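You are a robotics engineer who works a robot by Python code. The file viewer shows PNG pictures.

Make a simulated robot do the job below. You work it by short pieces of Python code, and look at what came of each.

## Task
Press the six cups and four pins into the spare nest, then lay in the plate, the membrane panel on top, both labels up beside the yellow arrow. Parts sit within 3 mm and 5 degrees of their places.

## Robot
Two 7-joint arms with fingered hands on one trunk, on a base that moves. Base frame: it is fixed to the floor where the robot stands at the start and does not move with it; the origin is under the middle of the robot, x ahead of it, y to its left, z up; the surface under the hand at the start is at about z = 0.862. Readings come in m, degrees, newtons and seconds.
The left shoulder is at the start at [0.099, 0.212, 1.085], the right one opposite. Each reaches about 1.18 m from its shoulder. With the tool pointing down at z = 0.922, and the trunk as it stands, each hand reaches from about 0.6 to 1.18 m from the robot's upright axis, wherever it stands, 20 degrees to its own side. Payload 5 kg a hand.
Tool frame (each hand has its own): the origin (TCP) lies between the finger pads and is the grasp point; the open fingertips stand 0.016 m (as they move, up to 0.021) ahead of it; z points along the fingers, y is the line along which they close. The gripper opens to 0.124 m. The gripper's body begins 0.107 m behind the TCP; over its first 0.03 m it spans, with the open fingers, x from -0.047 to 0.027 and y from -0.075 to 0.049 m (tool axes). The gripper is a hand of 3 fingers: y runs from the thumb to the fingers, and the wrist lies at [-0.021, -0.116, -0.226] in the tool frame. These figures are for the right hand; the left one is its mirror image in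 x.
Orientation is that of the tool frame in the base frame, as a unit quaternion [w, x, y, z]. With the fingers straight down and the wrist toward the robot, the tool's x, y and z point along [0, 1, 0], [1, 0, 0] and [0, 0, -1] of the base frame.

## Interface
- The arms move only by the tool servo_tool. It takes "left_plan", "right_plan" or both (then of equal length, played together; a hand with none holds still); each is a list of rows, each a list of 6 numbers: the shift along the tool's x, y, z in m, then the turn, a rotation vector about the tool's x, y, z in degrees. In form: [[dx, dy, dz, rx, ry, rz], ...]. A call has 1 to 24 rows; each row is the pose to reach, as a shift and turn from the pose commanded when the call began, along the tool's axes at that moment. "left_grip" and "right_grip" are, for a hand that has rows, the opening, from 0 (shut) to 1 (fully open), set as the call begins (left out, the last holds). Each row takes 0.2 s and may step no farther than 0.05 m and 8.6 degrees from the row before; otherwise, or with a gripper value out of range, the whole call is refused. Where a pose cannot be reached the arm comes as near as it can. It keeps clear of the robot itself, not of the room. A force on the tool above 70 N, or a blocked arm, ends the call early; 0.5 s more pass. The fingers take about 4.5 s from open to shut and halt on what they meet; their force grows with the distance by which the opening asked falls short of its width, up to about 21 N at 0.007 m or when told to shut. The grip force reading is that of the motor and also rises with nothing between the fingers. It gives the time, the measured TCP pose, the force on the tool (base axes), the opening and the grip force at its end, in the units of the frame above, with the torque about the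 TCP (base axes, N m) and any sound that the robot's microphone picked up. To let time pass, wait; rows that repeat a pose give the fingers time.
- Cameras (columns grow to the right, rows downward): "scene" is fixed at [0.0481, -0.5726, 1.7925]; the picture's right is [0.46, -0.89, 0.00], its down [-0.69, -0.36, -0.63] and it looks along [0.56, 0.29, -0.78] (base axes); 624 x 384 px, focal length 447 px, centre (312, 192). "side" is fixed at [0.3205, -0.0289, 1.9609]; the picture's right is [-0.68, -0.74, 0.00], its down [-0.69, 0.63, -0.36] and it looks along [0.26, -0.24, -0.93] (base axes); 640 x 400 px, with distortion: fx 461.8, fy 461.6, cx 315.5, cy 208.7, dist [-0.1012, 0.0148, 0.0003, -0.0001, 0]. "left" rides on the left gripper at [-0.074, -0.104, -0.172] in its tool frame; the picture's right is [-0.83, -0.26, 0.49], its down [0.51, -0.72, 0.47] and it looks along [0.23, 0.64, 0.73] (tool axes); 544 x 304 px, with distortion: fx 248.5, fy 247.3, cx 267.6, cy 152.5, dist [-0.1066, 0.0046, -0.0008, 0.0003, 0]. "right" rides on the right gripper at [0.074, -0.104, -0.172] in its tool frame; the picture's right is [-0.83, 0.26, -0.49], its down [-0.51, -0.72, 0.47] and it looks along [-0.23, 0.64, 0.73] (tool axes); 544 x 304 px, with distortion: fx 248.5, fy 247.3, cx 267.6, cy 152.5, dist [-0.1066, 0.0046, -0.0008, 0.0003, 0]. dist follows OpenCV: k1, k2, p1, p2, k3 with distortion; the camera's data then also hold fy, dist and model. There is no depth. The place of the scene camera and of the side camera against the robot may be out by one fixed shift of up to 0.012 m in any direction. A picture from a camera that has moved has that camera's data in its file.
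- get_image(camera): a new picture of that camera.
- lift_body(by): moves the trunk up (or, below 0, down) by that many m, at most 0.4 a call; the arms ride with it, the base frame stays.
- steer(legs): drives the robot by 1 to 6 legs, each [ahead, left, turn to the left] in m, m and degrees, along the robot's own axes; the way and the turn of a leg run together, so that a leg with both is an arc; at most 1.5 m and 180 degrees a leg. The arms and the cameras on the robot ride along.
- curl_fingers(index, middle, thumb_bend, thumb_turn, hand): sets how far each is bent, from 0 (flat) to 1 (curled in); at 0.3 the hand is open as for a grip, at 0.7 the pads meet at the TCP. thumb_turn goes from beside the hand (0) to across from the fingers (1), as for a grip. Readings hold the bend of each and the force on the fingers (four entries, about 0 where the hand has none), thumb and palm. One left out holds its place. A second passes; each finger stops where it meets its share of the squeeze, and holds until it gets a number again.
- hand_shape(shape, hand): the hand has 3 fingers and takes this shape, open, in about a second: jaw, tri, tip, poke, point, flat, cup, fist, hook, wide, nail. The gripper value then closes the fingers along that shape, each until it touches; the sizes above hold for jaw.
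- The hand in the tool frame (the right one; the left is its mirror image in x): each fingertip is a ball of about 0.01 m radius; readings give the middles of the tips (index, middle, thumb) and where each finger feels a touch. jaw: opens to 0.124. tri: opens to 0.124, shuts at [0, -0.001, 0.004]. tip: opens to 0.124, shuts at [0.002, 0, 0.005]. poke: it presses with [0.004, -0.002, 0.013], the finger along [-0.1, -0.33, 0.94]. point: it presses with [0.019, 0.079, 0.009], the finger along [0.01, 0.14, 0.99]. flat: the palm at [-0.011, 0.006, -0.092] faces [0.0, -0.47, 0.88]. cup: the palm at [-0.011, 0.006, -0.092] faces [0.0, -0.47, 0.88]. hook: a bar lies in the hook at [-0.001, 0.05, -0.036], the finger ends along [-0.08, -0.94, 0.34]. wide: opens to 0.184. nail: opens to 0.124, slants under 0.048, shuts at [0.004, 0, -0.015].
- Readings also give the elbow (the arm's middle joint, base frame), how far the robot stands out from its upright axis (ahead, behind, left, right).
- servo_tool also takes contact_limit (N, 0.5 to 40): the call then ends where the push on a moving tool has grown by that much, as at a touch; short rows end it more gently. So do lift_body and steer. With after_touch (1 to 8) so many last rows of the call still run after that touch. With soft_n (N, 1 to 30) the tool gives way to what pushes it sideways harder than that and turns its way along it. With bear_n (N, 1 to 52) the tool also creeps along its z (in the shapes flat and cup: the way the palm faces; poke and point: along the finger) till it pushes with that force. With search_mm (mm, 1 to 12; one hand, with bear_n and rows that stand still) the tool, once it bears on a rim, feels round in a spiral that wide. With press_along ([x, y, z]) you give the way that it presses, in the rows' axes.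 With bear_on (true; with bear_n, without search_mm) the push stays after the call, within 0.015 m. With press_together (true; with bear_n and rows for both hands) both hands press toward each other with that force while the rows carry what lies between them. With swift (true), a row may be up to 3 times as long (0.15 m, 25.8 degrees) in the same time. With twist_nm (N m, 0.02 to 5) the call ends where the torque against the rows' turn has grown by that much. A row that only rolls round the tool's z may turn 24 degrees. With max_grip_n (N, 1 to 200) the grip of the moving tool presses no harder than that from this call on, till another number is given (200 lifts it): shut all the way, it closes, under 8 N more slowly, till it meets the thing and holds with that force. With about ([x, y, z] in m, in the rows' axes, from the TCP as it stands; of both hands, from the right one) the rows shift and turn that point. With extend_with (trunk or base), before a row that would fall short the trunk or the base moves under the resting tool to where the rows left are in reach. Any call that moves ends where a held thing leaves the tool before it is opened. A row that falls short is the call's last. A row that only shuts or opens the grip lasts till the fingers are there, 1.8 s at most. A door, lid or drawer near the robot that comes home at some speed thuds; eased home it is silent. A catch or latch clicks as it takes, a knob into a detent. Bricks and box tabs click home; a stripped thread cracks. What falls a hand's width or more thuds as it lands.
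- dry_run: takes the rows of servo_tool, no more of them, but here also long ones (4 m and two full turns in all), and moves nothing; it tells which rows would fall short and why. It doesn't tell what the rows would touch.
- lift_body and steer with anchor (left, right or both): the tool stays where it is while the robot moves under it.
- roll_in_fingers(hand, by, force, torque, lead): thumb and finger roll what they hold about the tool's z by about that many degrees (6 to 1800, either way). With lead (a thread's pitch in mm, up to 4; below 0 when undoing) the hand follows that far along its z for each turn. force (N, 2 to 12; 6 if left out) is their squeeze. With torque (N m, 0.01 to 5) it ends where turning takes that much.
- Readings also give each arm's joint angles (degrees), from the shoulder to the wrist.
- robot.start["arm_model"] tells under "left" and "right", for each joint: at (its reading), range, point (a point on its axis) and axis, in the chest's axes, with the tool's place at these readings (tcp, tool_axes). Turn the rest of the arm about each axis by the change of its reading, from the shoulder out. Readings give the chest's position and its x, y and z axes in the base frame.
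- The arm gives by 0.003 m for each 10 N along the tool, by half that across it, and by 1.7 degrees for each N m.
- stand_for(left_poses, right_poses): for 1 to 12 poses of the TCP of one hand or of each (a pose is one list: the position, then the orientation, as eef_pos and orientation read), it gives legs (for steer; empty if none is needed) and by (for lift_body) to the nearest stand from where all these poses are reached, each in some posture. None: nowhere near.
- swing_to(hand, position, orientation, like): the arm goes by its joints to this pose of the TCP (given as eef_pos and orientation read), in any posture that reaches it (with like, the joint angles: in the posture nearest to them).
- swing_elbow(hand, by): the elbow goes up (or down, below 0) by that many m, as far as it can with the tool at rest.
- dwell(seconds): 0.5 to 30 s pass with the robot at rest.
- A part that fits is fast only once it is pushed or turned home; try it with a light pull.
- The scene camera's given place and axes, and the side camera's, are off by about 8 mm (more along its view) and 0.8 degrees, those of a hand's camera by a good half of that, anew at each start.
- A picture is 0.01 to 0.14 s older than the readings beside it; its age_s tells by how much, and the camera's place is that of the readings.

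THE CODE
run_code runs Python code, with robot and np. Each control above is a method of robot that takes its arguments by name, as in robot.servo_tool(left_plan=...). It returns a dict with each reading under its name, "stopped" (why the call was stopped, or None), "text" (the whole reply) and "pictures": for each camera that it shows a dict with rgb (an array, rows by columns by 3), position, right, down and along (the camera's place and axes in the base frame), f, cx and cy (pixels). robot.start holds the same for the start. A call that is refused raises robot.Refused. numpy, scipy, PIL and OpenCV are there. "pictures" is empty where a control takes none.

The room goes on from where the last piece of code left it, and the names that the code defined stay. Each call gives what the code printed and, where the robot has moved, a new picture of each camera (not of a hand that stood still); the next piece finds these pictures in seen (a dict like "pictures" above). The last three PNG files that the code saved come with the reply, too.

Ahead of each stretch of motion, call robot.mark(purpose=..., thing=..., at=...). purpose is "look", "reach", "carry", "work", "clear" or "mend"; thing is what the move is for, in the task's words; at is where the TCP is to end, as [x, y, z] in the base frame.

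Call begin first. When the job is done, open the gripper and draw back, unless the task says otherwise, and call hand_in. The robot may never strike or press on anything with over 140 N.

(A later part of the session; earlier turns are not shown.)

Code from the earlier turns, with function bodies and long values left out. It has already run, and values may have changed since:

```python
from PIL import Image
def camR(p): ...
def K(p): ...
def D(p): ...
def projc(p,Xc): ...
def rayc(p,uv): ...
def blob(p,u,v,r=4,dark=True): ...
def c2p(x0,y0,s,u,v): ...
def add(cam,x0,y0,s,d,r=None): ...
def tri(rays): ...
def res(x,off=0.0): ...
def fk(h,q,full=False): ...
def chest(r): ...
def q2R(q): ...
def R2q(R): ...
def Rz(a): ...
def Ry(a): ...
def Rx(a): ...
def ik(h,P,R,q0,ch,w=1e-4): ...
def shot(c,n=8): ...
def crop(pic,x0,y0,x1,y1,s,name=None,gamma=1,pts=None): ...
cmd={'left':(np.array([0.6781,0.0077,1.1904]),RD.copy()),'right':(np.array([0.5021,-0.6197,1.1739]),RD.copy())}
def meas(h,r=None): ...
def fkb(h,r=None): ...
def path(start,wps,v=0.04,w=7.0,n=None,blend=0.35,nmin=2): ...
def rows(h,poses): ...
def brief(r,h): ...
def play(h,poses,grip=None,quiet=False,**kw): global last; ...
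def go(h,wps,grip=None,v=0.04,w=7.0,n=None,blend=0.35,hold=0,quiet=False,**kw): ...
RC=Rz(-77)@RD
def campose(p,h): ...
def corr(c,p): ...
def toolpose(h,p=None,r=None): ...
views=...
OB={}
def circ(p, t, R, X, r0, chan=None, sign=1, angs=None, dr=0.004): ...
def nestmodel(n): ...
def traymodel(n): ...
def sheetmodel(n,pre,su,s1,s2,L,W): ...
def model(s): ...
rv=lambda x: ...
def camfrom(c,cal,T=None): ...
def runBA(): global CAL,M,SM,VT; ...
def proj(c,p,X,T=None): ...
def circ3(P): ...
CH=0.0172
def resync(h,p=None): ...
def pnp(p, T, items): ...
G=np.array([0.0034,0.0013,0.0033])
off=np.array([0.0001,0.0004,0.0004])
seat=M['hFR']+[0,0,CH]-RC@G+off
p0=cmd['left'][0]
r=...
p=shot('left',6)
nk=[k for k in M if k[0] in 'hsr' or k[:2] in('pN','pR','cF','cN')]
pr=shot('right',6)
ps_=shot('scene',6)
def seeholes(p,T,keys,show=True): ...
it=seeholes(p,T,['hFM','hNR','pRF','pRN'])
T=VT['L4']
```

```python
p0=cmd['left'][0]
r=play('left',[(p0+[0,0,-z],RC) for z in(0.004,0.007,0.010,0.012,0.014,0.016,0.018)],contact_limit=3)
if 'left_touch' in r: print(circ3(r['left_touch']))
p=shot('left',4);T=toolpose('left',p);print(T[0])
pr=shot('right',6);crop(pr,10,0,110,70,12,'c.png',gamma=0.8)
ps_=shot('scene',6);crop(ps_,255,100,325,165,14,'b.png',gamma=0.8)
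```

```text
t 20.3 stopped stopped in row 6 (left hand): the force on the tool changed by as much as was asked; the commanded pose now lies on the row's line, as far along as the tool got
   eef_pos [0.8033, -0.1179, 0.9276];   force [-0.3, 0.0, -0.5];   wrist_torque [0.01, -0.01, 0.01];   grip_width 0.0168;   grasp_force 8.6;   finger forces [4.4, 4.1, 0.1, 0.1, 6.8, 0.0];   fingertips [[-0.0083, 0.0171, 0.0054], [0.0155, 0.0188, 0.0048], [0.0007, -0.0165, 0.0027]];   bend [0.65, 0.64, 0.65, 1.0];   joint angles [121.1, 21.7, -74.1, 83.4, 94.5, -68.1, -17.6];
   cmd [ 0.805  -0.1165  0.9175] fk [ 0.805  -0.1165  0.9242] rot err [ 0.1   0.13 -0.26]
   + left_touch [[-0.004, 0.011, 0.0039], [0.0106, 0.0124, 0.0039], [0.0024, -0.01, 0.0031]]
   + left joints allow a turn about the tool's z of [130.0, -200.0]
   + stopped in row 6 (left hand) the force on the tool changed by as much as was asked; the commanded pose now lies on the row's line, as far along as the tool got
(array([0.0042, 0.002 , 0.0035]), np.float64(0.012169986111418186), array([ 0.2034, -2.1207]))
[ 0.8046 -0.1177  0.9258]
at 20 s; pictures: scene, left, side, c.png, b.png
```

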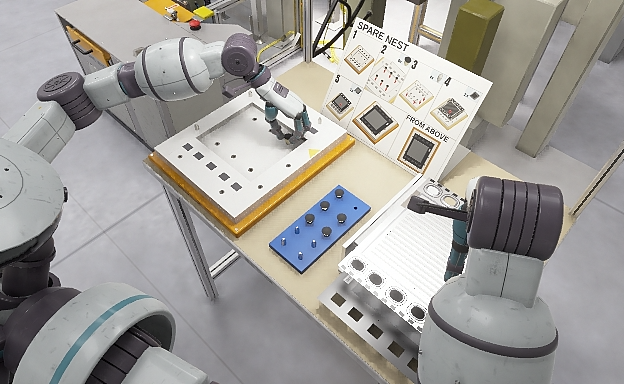

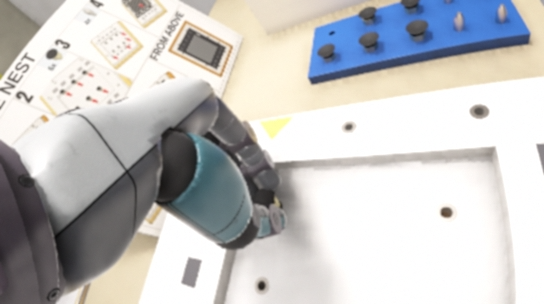

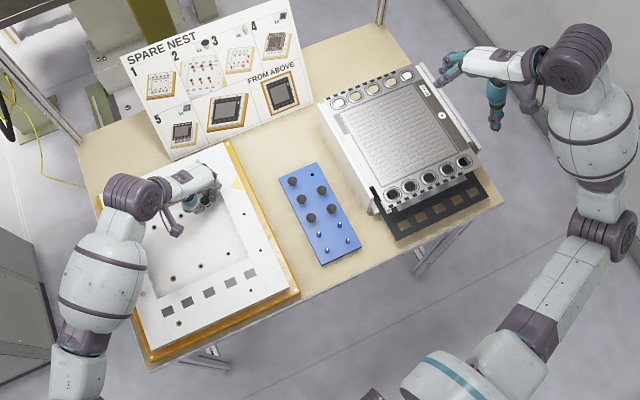

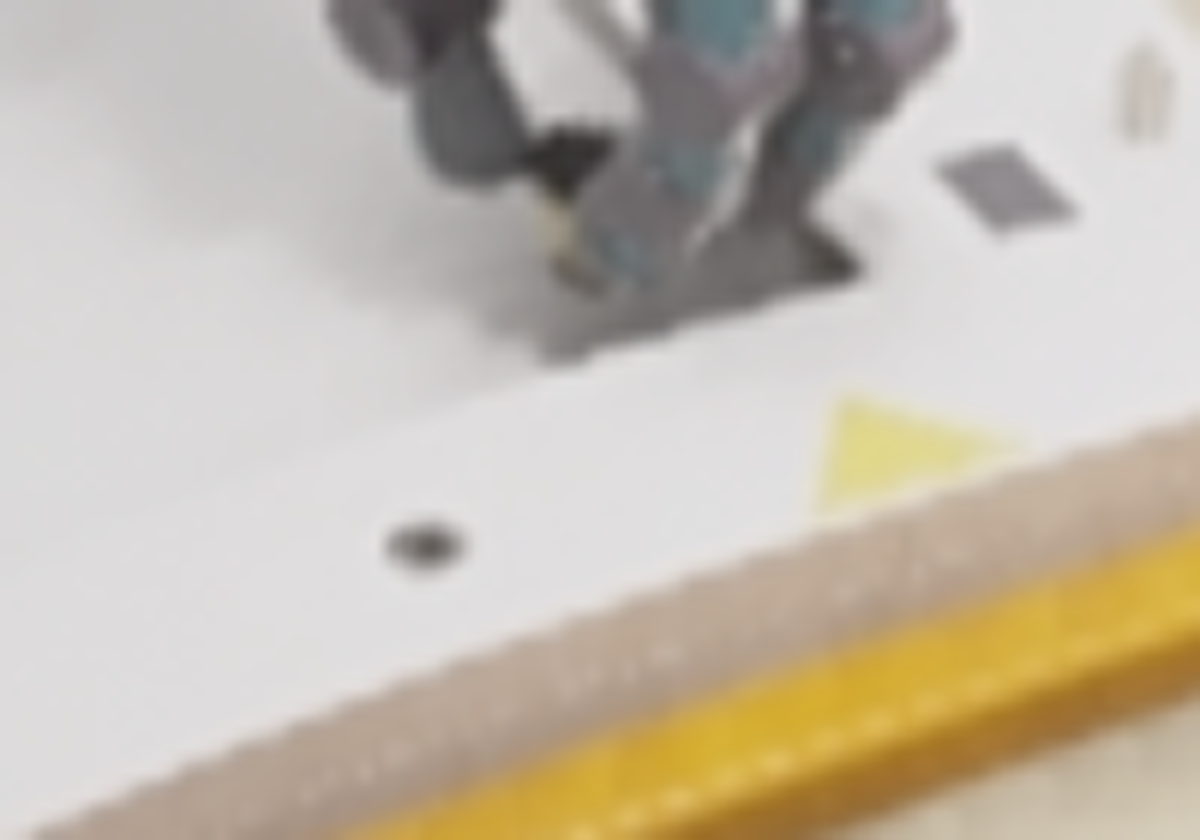

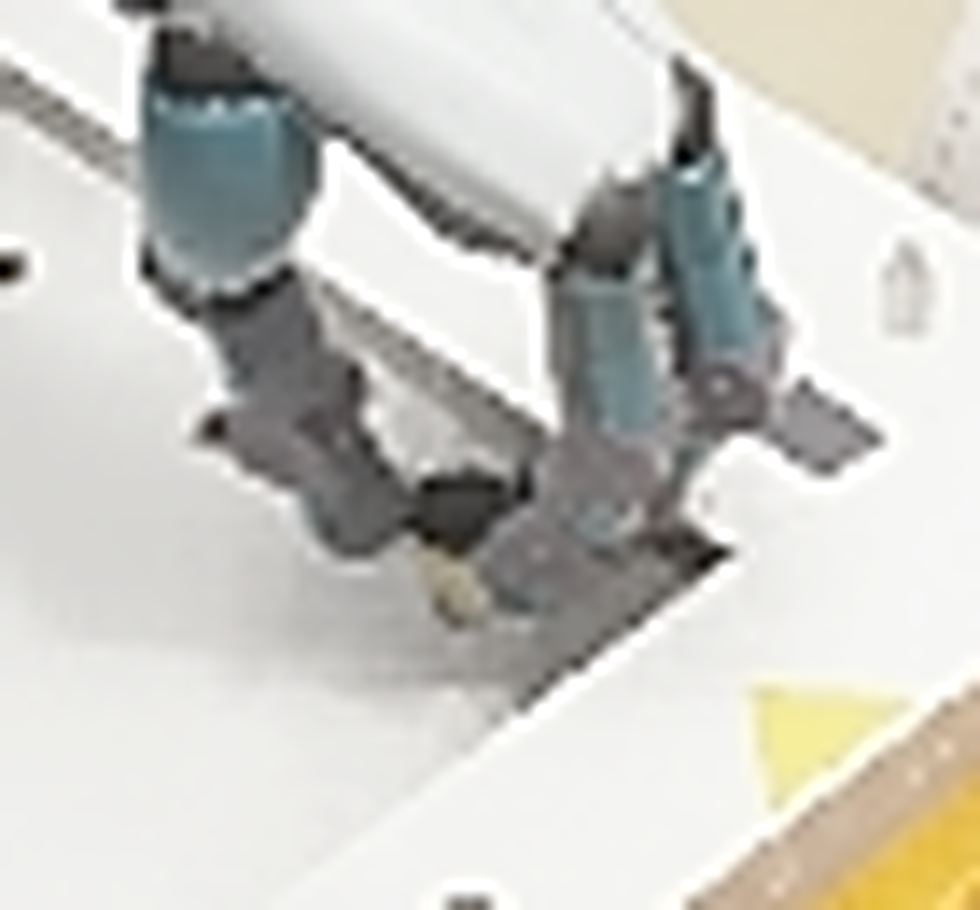

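```python
cmd['left']=(np.array([0.805,-0.1165,0.9257]),RC)
robot.mark(purpose='work',thing='first cup',at=[0.805,-0.1165,0.918])
p0=cmd['left'][0]
r=play('left',[(p0+[0,0,-z],RC) for z in(0.0015,0.003,0.0045,0.0045)])
if 'left_touch' in r: print(circ3(r['left_touch']))
p=shot('left',4);T=toolpose('left',p);print(T[0])
ps_=shot('scene',6);crop(ps_,255,100,325,165,14,'b.png',gamma=0.8)
```

```text
t 21.2 stopped None
   eef_pos [0.8038, -0.118, 0.9216];   force [0.4, 0.0, 1.2];   wrist_torque [-0.01, -0.02, 0.0];   grip_width 0.0168;   grasp_force 7.7;   finger forces [4.5, 4.1, 0.1, 0.0, 6.6, 0.0];   fingertips [[-0.0083, 0.0171, 0.0054], [0.0155, 0.0188, 0.0048], [0.0007, -0.0165, 0.0027]];   bend [0.65, 0.64, 0.65, 1.0];   joint angles [120.8, 21.7, -74.1, 83.5, 94.3, -67.9, -17.8];
   cmd [ 0.805  -0.1165  0.9212] fk [ 0.8048 -0.1174  0.9205] rot err [ 0.1   0.13 -0.26]
   + left_touch [[-0.0042, 0.0111, 0.0028], [0.0109, 0.0123, 0.0038], [0.0013, -0.0098, 0.0037]]
   + left joints allow a turn about the tool's z of [130.0, -200.0]
(array([0.0041, 0.0021, 0.0036]), np.float64(0.012240963735489647), array([-3.9088,  1.4387]))
[ 0.8048 -0.1176  0.9211]
at 21 s; pictures: scene, left, side, b.png
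```

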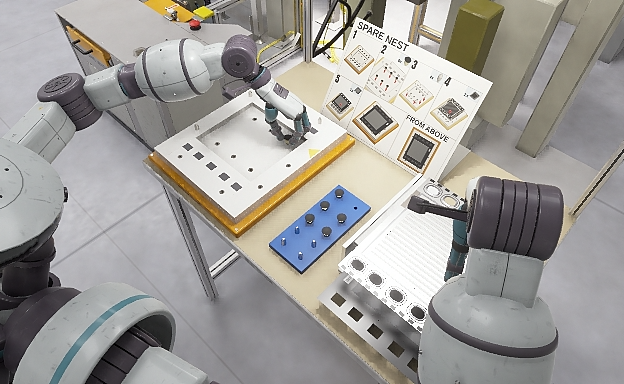

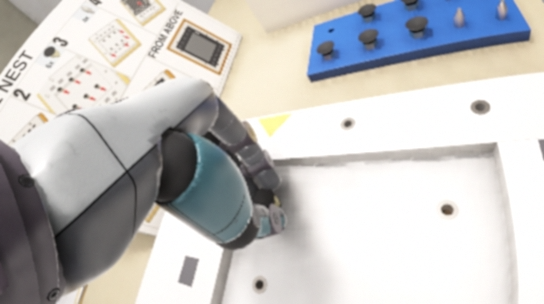

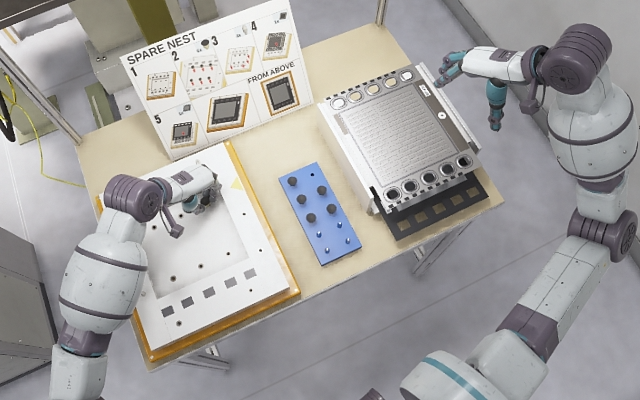

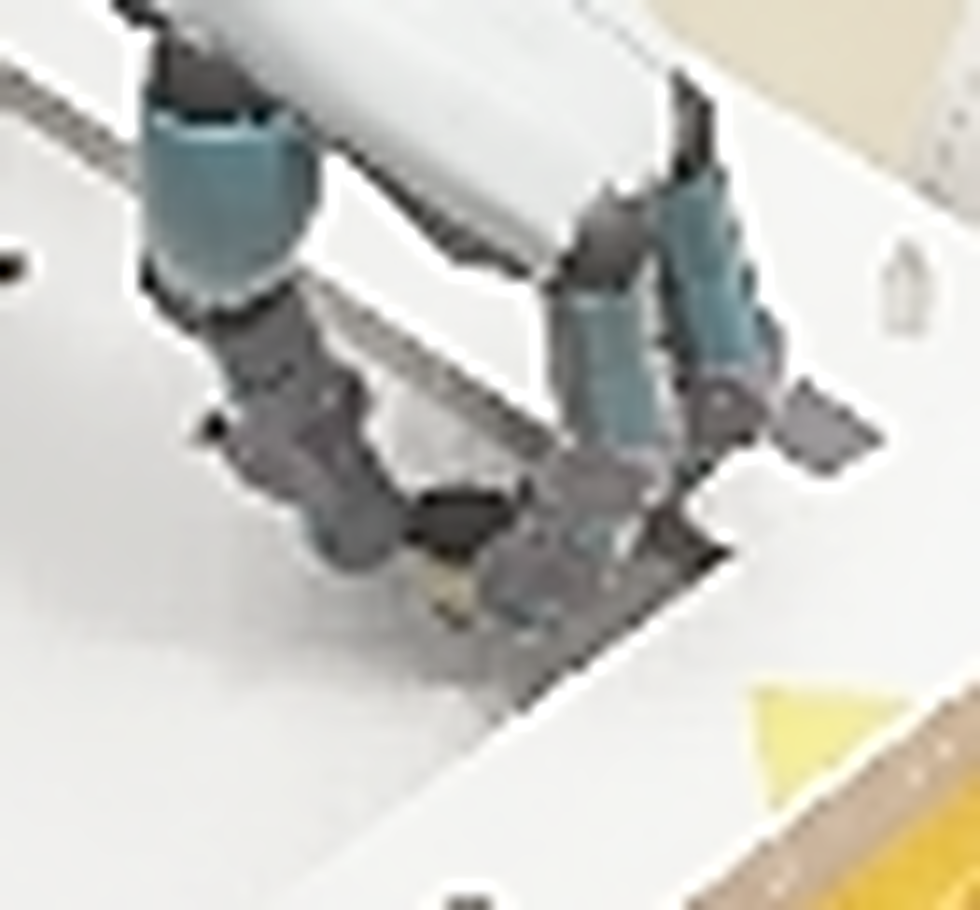

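```python
p0=cmd['left'][0]
r=play('left',[(p0+[0,0,-z],RC) for z in(0.0015,0.003,0.0045,0.0045,0.0045)],max_grip_n=20)
if 'left_touch' in r: print(circ3(r['left_touch']))
p=shot('left',4);T=toolpose('left',p);print(T[0])
ps_=shot('scene',6);crop(ps_,255,100,325,165,14,'b.png',gamma=0.8)
```

```text
t 22.3 stopped None
   eef_pos [0.8042, -0.1177, 0.9171];   force [-1.4, -0.7, 1.6];   wrist_torque [-0.03, -0.01, 0.0];   grip_width 0.0179;   grasp_force 14.1;   finger forces [6.1, 6.7, 0.0, 0.1, 12.2, 0.0];   fingertips [[-0.0096, 0.0158, 0.0042], [0.0157, 0.0182, 0.0042], [0.0003, -0.0171, 0.0038]];   bend [0.67, 0.65, 0.65, 1.0];   joint angles [120.5, 21.8, -74.2, 83.6, 94.0, -67.7, -17.8];
   cmd [ 0.805  -0.1165  0.9167] fk [ 0.8051 -0.1163  0.9162] rot err [ 0.11  0.01 -0.26]
   + left_mean force [-0.56, -0.15, 1.29]
   + left_touch [[-0.0039, 0.0122, 0.0019], [0.0123, 0.0126, 0.0022], [0.0012, -0.0095, 0.0023]]
   + right_mean force [-0.26, -0.12, 0.28]
   + left joints allow a turn about the tool's z of [130.0, -200.0]
(array([0.0044, 0.0027, 0.0022]), np.float64(0.012632956808715989), array([-1.0808,  0.8021]))
[ 0.8045 -0.1173  0.9166]
at 22 s; pictures: scene, left, side, b.png
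```

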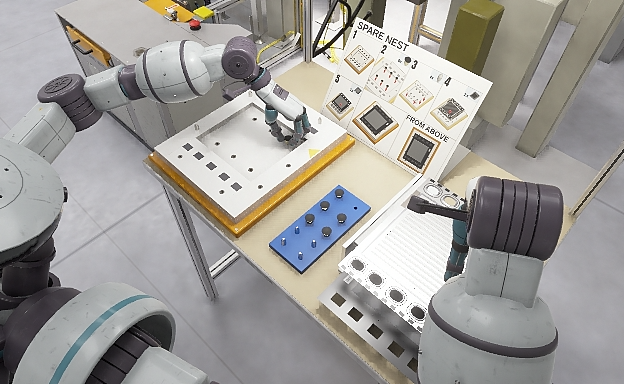

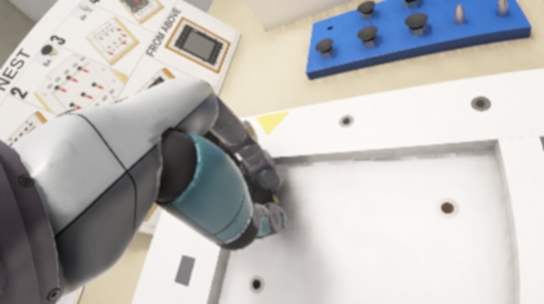

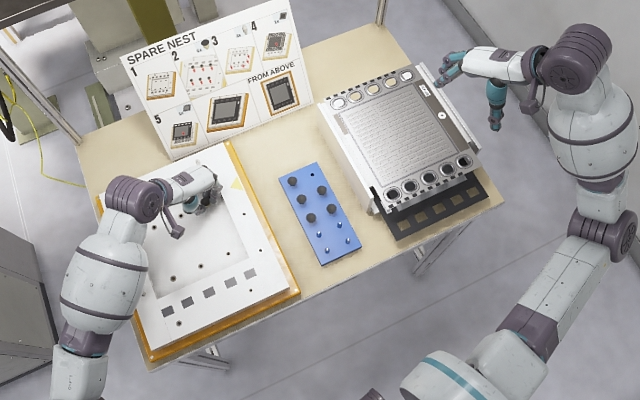

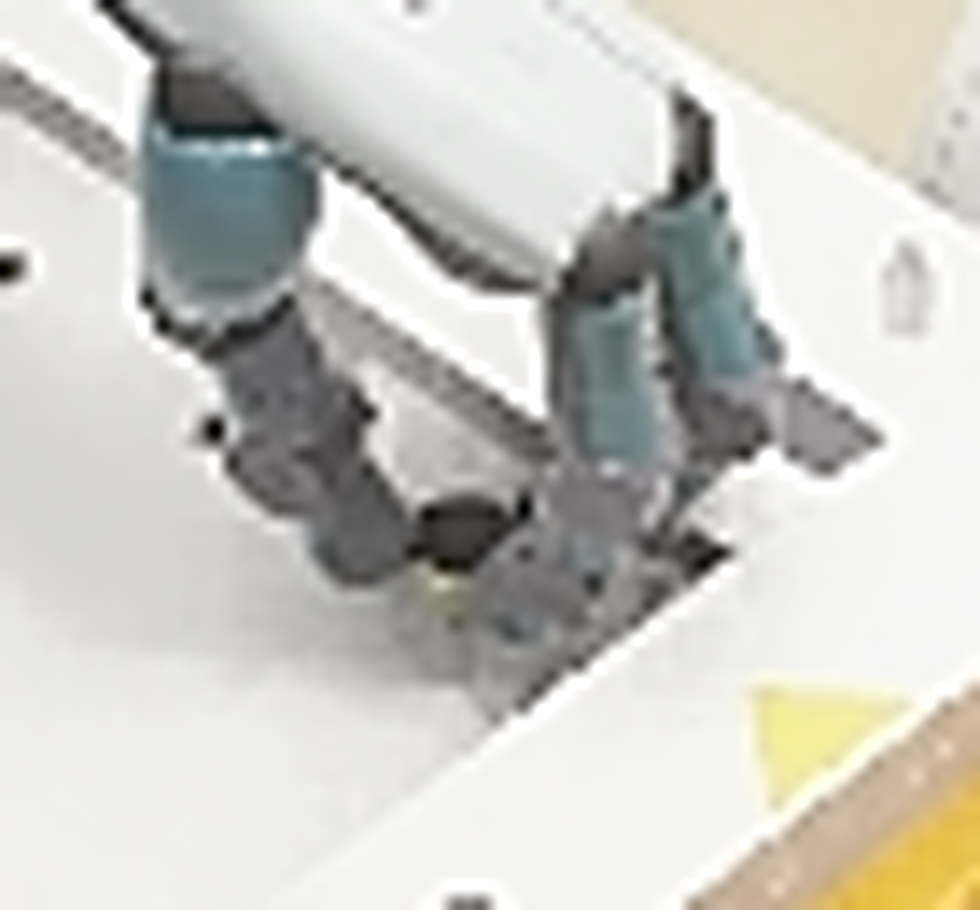

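```python
p0=cmd['left'][0]
r=play('left',[(p0+[0,0,z],RC) for z in(0.0003,0.003,0.014)],grip=0.2,quiet=True)
r=play('left',[cmd['left']],grip=0.0)
r=play('left',[cmd['left']]*6,bear_n=20)
print(r['text'][:300])
p=shot('left',4);T=toolpose('left',p);print(T[0])
ps_=shot('scene',6);crop(ps_,255,100,325,165,14,'b.png',gamma=0.8)
```

```text
t 25.5 stopped None
   eef_pos [0.8041, -0.1172, 0.9307];   force [3.8, -3.7, 0.8];   wrist_torque [-0.08, -0.02, -0.02];   grip_width 0.0;   grasp_force 19.8;   finger forces [0.0, 3.2, 0.0, 0.0, 0.0, 0.0];   fingertips [[-0.0081, 0.0085, 0.0047], [0.0157, 0.0093, 0.0055], [0.0001, -0.0061, 0.0016]];   bend [0.7, 0.7, 0.71, 1.0];   joint angles [121.2, 21.6, -73.5, 83.3, 94.4, -68.5, -17.6];
   cmd [ 0.805  -0.1165  0.9307] fk [ 0.8062 -0.117   0.9301] rot err [-0.03  0.23 -0.03]
   + left_mean force [0.98, -0.57, 0.36]
   + left_touch [None, [0.0103, 0.0059, 0.0152], None]
   + right_mean force [0.05, -0.13, 0.01]
   + left joints allow a turn about the tool's z of [130.0, -200.0]
t 26.9 stopped None
   eef_pos [0.8048, -0.1191, 0.9296];   force [5.6, -4.3, 18.9];   wrist_torque [-0.07, -0.07, -0.04];   grip_width 0.0;   grasp_force 19.5;   finger forces [0.0, 14.4, 0.0, 0.0, 0.0, 0.0];   fingertips [[-0.0084, 0.0065, 0.0045], [0.0155, 0.0069, 0.004], [0.0006, -0.0039, 0.0011]];   bend [0.71, 0.71, 0.72, 1.0];   joint angles [120.7, 21.6, -73.3, 83.5, 93.9, -68.0, -17.7];
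   cmd [ 0.805  -0.1165  0.9307] fk [ 0.804  -0.1191  0.9296] rot err [-0.43 -0.28 -0.14]
   + left_mean force [5.08, -4.17, 14.45]
   + left_touch [None, [0.0103, 0.0046, 0.0134], None]
   + right_mean force [-0.09, 0.12, 0.24]
   + left joints allow a turn about the tool's z of [130.0, -200.0]
time_s: 26.9
left_eef_pos: [0.8048, -0.1191, 0.9296]
left_orientation: [0.004, 0.994, 0.112, 0.002]
left_force: [5.6, -4.3, 18.9]
left_mean force: [5.08, -4.17, 14.45]
left_wrist_torque: [-0.07, -0.07, -0.04]
left_grip_width: 0.0
left_grasp_force: 19.5
left_shape: jaw
left_bend: [0.71, 0.71, 0.72, 1
[ 0.8045 -0.1189  0.9293]
at 27 s; pictures: scene, left, side, b.png
```

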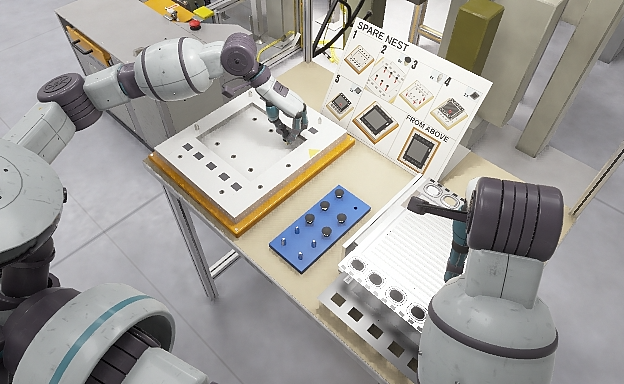

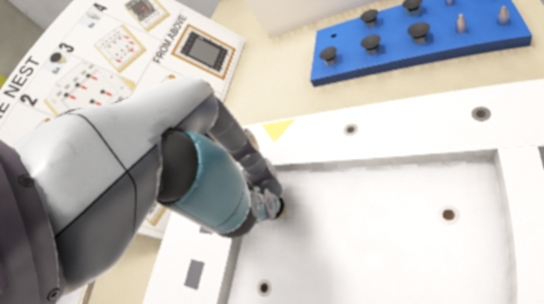

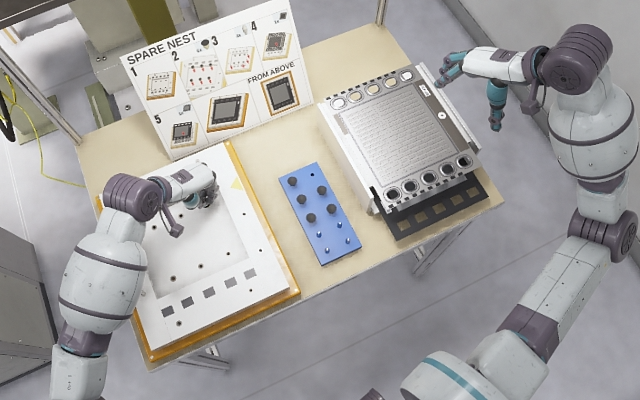

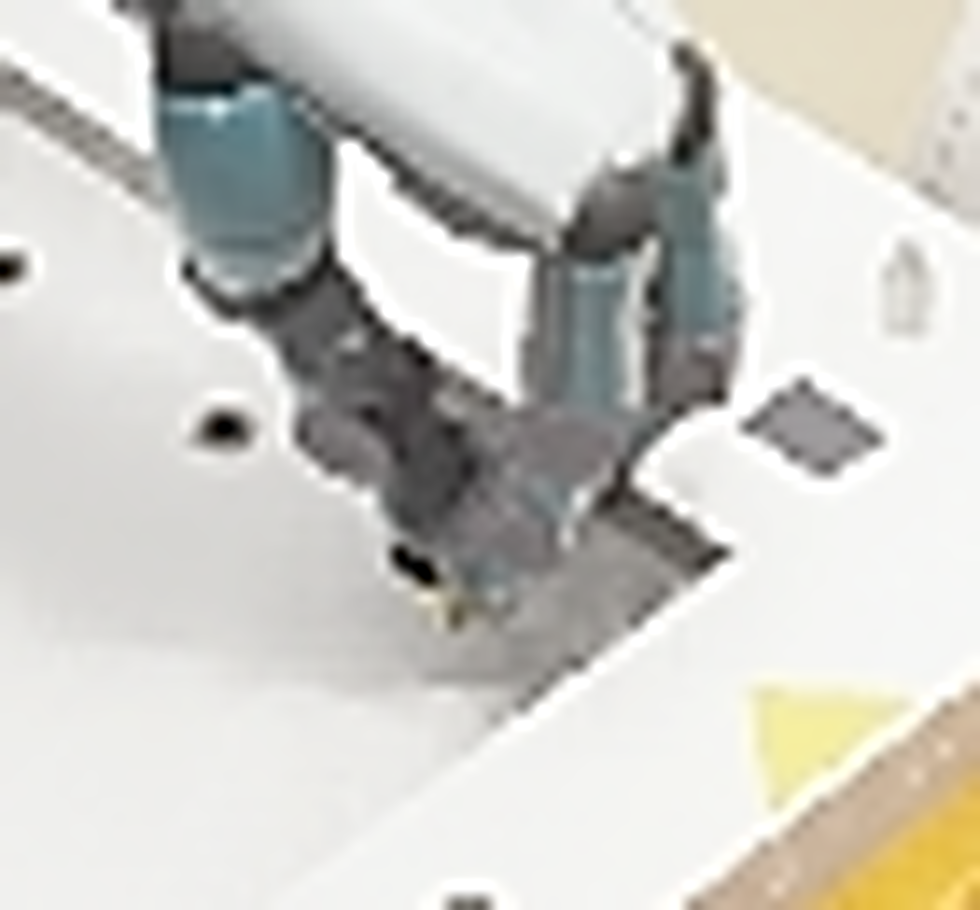

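```python
cmd['left']=(np.array([0.805,-0.1165,0.9255]),RC)
p0=cmd['left'][0]
r=play('left',[(p0+[0,0,z],RC) for z in(0.004,0.012,0.024)],grip=0.0)
p=shot('left',6);T=toolpose('left',p);print(T[0])
def ring(c,r,n=24): a=np.arange(n)*2*np.pi/n;return np.array(c)+r*np.c_[np.cos(a),np.sin(a),0*a]
rg=ring(M['hFR']+[0,0,CH],0.0123)
crop(p,240,170,330,260,12,'a.png',gamma=0.8,pts=proj('left',p,rg))
ps_=shot('scene',6);crop(ps_,265,115,315,160,20,'b.png',gamma=0.8,pts=proj('scene',ps_,rg))
pr=shot('right',6);crop(pr,30,0,90,45,20,'c.png',gamma=0.8,pts=proj('right',pr,rg,VT['R0']))
```

```text
t 28.7 stopped None
   eef_pos [0.8045, -0.117, 0.9412];   force [0.0, 0.3, 0.7];   wrist_torque [0.02, -0.01, 0.04];   grip_width 0.0;   grasp_force 9.2;   finger forces [0.1, 0.0, 0.1, 0.1, 0.0, 0.0];   fingertips [[-0.0092, 0.0068, 0.0052], [0.016, 0.0059, 0.0034], [0.0009, -0.009, 0.0015]];   bend [0.7, 0.71, 0.69, 1.0];   joint angles [121.5, 21.3, -72.7, 83.0, 94.4, -69.6, -17.5];
   cmd [ 0.805  -0.1165  0.9495] fk [ 0.8037 -0.1171  0.9409] rot err [ 0.2   0.25 -0.14]
   + left joints allow a turn about the tool's z of [130.0, -210.0]
[ 0.8046 -0.1173  0.9408]
at 29 s; pictures: scene, left, side, a.png, b.png, c.png
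```

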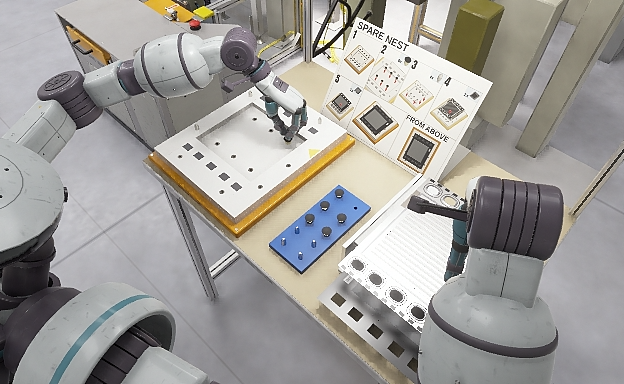

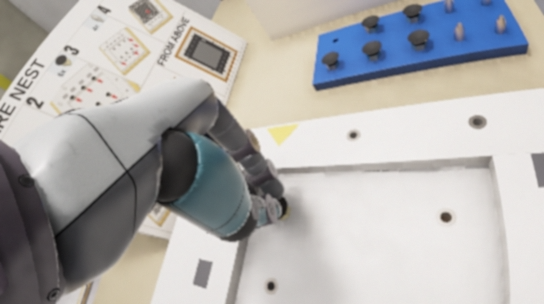

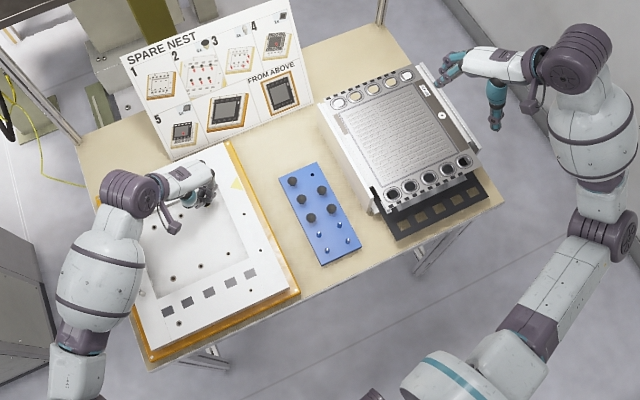

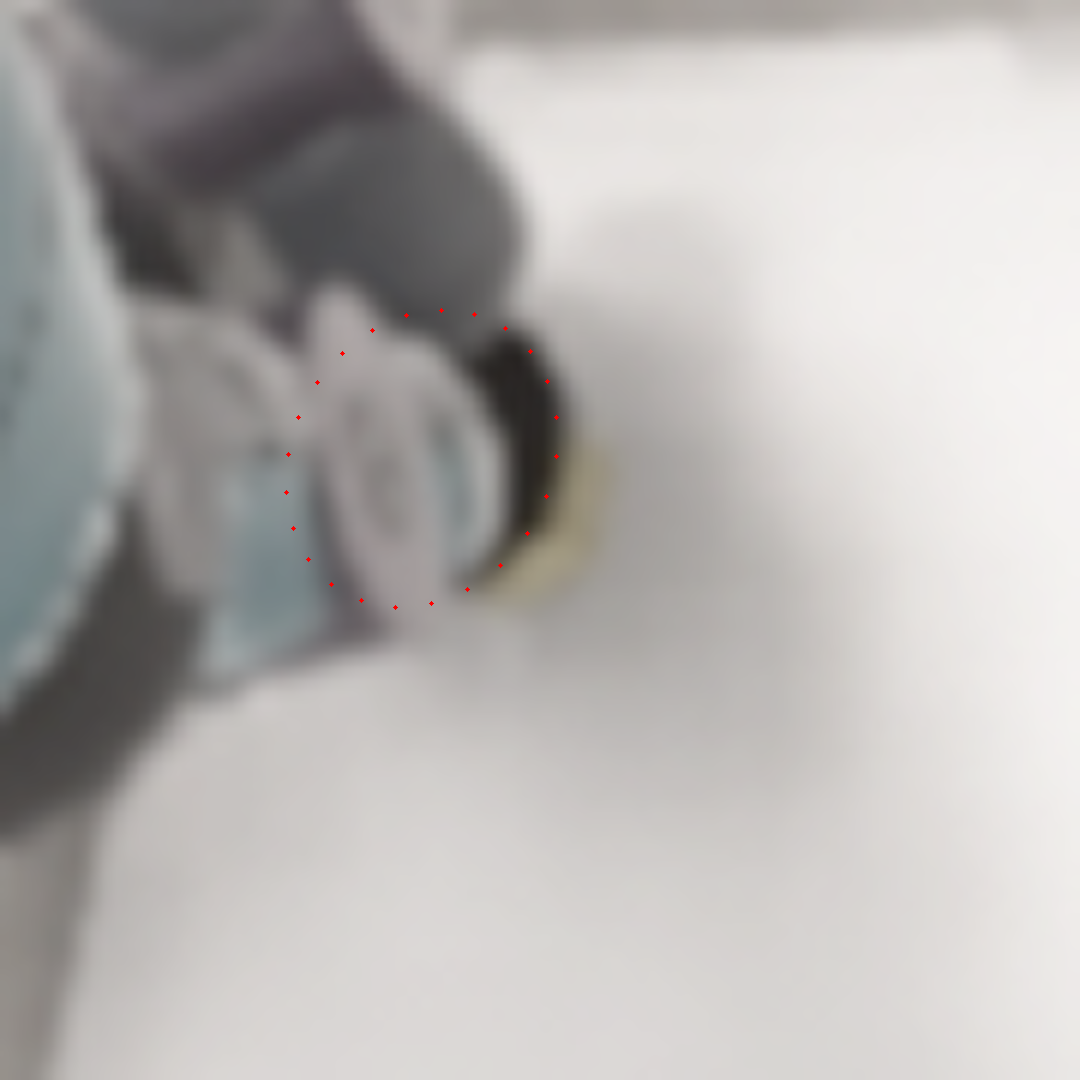

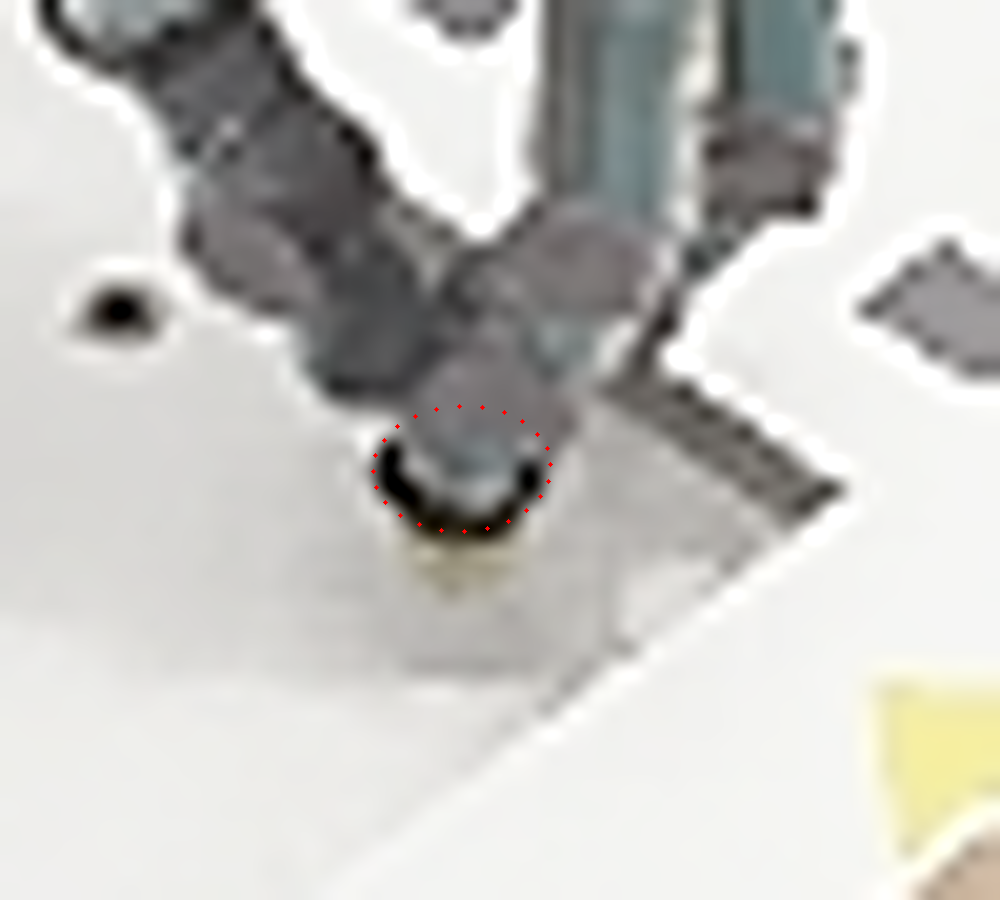

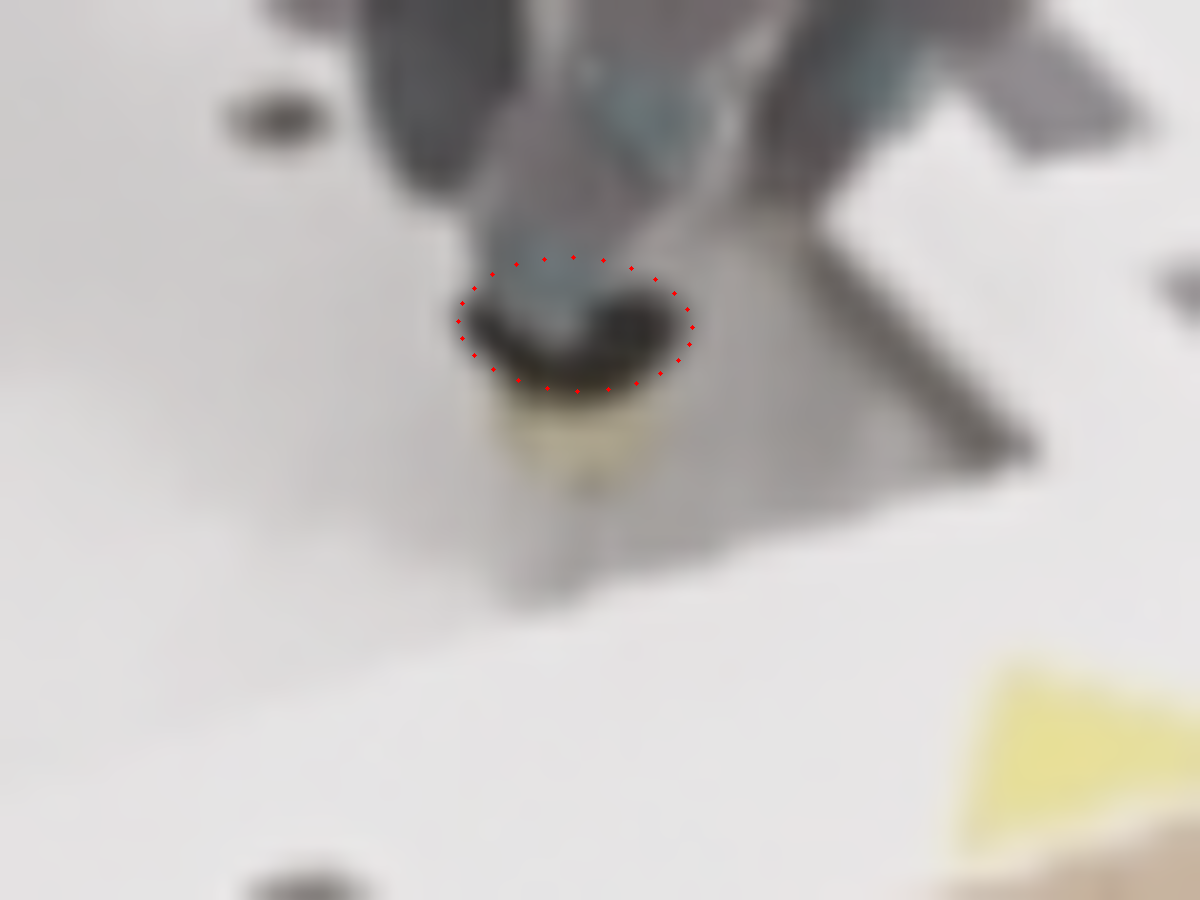

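```python
cmd['left']=(np.array([0.805,-0.1165,0.9409]),RC)
off=np.array([0.0002,0.0006,0.0001])
GC=np.array([0.004,0.002,0.0033])
top=M['hFR']+[0,0,CH]
g=top-RC@np.array([0.004,0.002,0.001])+off
r=play('left',[(g+[0,0,z],RC) for z in(0.024,0.022,0.019,0.013,0.005,0)],grip=0.22)
r=play('left',[cmd['left']]*1,grip=0,max_grip_n=12);print(circ3(r['left_touch']))
r=play('left',[(g+[0,0,z],RC) for z in(0.001,0.002,0.002,0.002)]);print(circ3(r['left_touch']))
print(toolpose('left')[0])
```

```text
t 31.0 stopped None
   eef_pos [0.8039, -0.117, 0.9176];   force [-0.6, 0.4, 3.3];   wrist_torque [-0.13, -0.12, -0.04];   grip_width 0.0285;   grasp_force 0.0;   finger forces [0.1, 3.7, 0.1, 0.0, 0.0, 0.0];   fingertips [[-0.0091, 0.0222, 0.0046], [0.0166, 0.0234, 0.0039], [0.0007, -0.0256, 0.0029]];   bend [0.62, 0.62, 0.61, 1.0];   joint angles [119.7, 21.5, -73.0, 83.4, 93.1, -68.3, -17.9];
   cmd [ 0.8048 -0.1167  0.916 ] fk [ 0.8046 -0.1176  0.9176] rot err [-0.14  0.21 -0.14]
   + left_touch [None, [0.0206, 0.0423, 0.0029], None]
   + left joints allow a turn about the tool's z of [130.0, -200.0]
t 33.2 stopped None
   eef_pos [0.8039, -0.1158, 0.9161];   force [0.0, -1.5, -0.6];   wrist_torque [-0.05, -0.03, -0.01];   grip_width 0.0129;   grasp_force 8.5;   finger forces [2.9, 3.5, 0.0, 0.1, 3.9, 0.0];   fingertips [[-0.0085, 0.0113, 0.0043], [0.0162, 0.0149, 0.0036], [-0.0008, -0.0154, 0.0023]];   bend [0.7, 0.67, 0.65, 1.0];   joint angles [119.6, 21.6, -73.0, 83.6, 93.1, -68.4, -17.8];
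   cmd [ 0.8048 -0.1167  0.916 ] fk [ 0.8051 -0.1185  0.9158] rot err [ 0.1   0.13 -0.26]
   + left_mean force [-0.93, -0.13, 1.0]
   + left_touch [[-0.0015, 0.0078, 0.0007], [0.0113, 0.01, 0.0027], [0.0014, -0.0072, -0.0033]]
   + right_mean force [-0.12, -0.15, 0.02]
   + left joints allow a turn about the tool's z of [130.0, -200.0]
(array([ 0.0062,  0.0015, -0.0003]), np.float64(0.00992496693968997), array([ -6.1229, -16.4626]))
t 34.2 stopped None
   eef_pos [0.8048, -0.1173, 0.9188];   force [-1.0, -0.7, 0.4];   wrist_torque [0.0, -0.01, 0.0];   grip_width 0.0122;   grasp_force 8.1;   finger forces [2.5, 4.5, 0.0, 0.1, 4.9, 0.0];   fingertips [[-0.0085, 0.0113, 0.0043], [0.0153, 0.015, 0.0042], [0.0005, -0.0158, 0.0032]];   bend [0.7, 0.67, 0.66, 1.0];   joint angles [119.9, 21.6, -73.4, 83.6, 93.4, -68.1, -17.7];
   cmd [ 0.8048 -0.1167  0.918 ] fk [ 0.8032 -0.1186  0.918 ] rot err [ 0.07  0.35 -0.14]
   + left_mean force [-0.15, -0.29, -0.36]
   + left_touch [[-0.0022, 0.0086, 0.0022], [0.0101, 0.0094, 0.0018], [0.001, -0.008, -0.0016]]
   + right_mean force [0.08, 0.01, -0.43]
   + left joints allow a turn about the tool's z of [130.0, -200.0]
(array([0.0045, 0.0013, 0.0003]), np.float64(0.009895779080452805), array([  2.6827, -12.5988]))
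[ 0.804  -0.1179  0.9184]
at 34 s; pictures: scene, left, side
```

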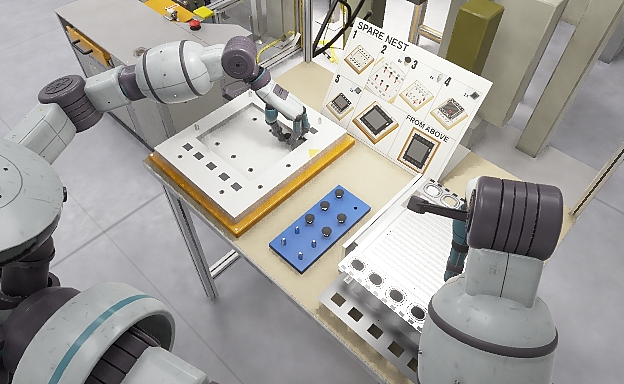

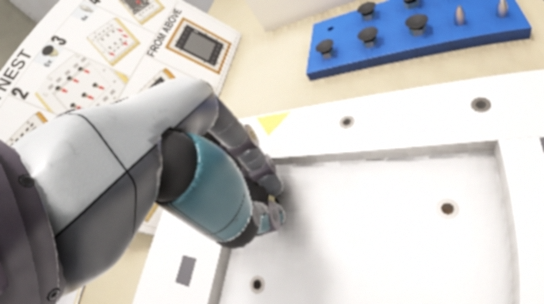

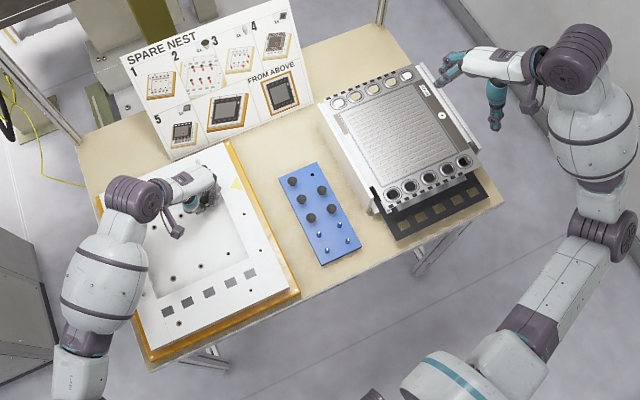

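```python
robot.mark(purpose='mend',thing='first cup',at=[0.805,-0.1165,0.918])
ps_=shot('scene',6);a=crop(ps_,265,115,315,160,14,None,gamma=0.8,pts=proj('scene',ps_,rg))
pr=shot('right',6);b=crop(pr,35,0,85,45,14,None,gamma=0.8,pts=proj('right',pr,rg,VT['R0']))
r=play('left',[(g+[0,0,z],RC) for z in(0.004,0.007,0.010,0.012)]);print(circ3(r['left_touch']))
ps_=shot('scene',6);c=crop(ps_,265,115,315,160,14,None,gamma=0.8,pts=proj('scene',ps_,rg))
pr=shot('right',6);d=crop(pr,35,0,85,45,14,None,gamma=0.8,pts=proj('right',pr,rg,VT['R0']))
Image.fromarray(np.vstack([np.hstack([a,b]),np.hstack([c,d])])).save('b.png')
p=shot('left',6);crop(p,230,160,320,250,12,'a.png',gamma=0.7)
```

```text
t 35.3 stopped None
   eef_pos [0.8031, -0.1168, 0.9295];   force [-0.3, 0.6, -0.2];   wrist_torque [-0.01, 0.02, -0.02];   grip_width 0.0113;   grasp_force 8.7;   finger forces [2.1, 4.2, 0.1, 0.0, 5.0, 0.0];   fingertips [[-0.0085, 0.0113, 0.0043], [0.0163, 0.0135, 0.0045], [0.0005, -0.0158, 0.0032]];   bend [0.7, 0.67, 0.66, 1.0];   joint angles [120.5, 21.5, -73.0, 83.3, 93.8, -68.9, -17.6];
   cmd [ 0.8048 -0.1167  0.928 ] fk [ 0.8039 -0.1174  0.9277] rot err [ 0.09  0.24 -0.26]
   + left_touch [[-0.002, 0.0072, 0.001], [0.0109, 0.0095, 0.002], [0.0011, -0.0074, -0.0019]]
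   + left joints allow a turn about the tool's z of [130.0, -200.0]
(array([0.0057, 0.0012, 0.0001]), np.float64(0.00977318286168256), array([ -2.3244, -11.8742]))
at 35 s; pictures: scene, left, side, b.png, a.png
```

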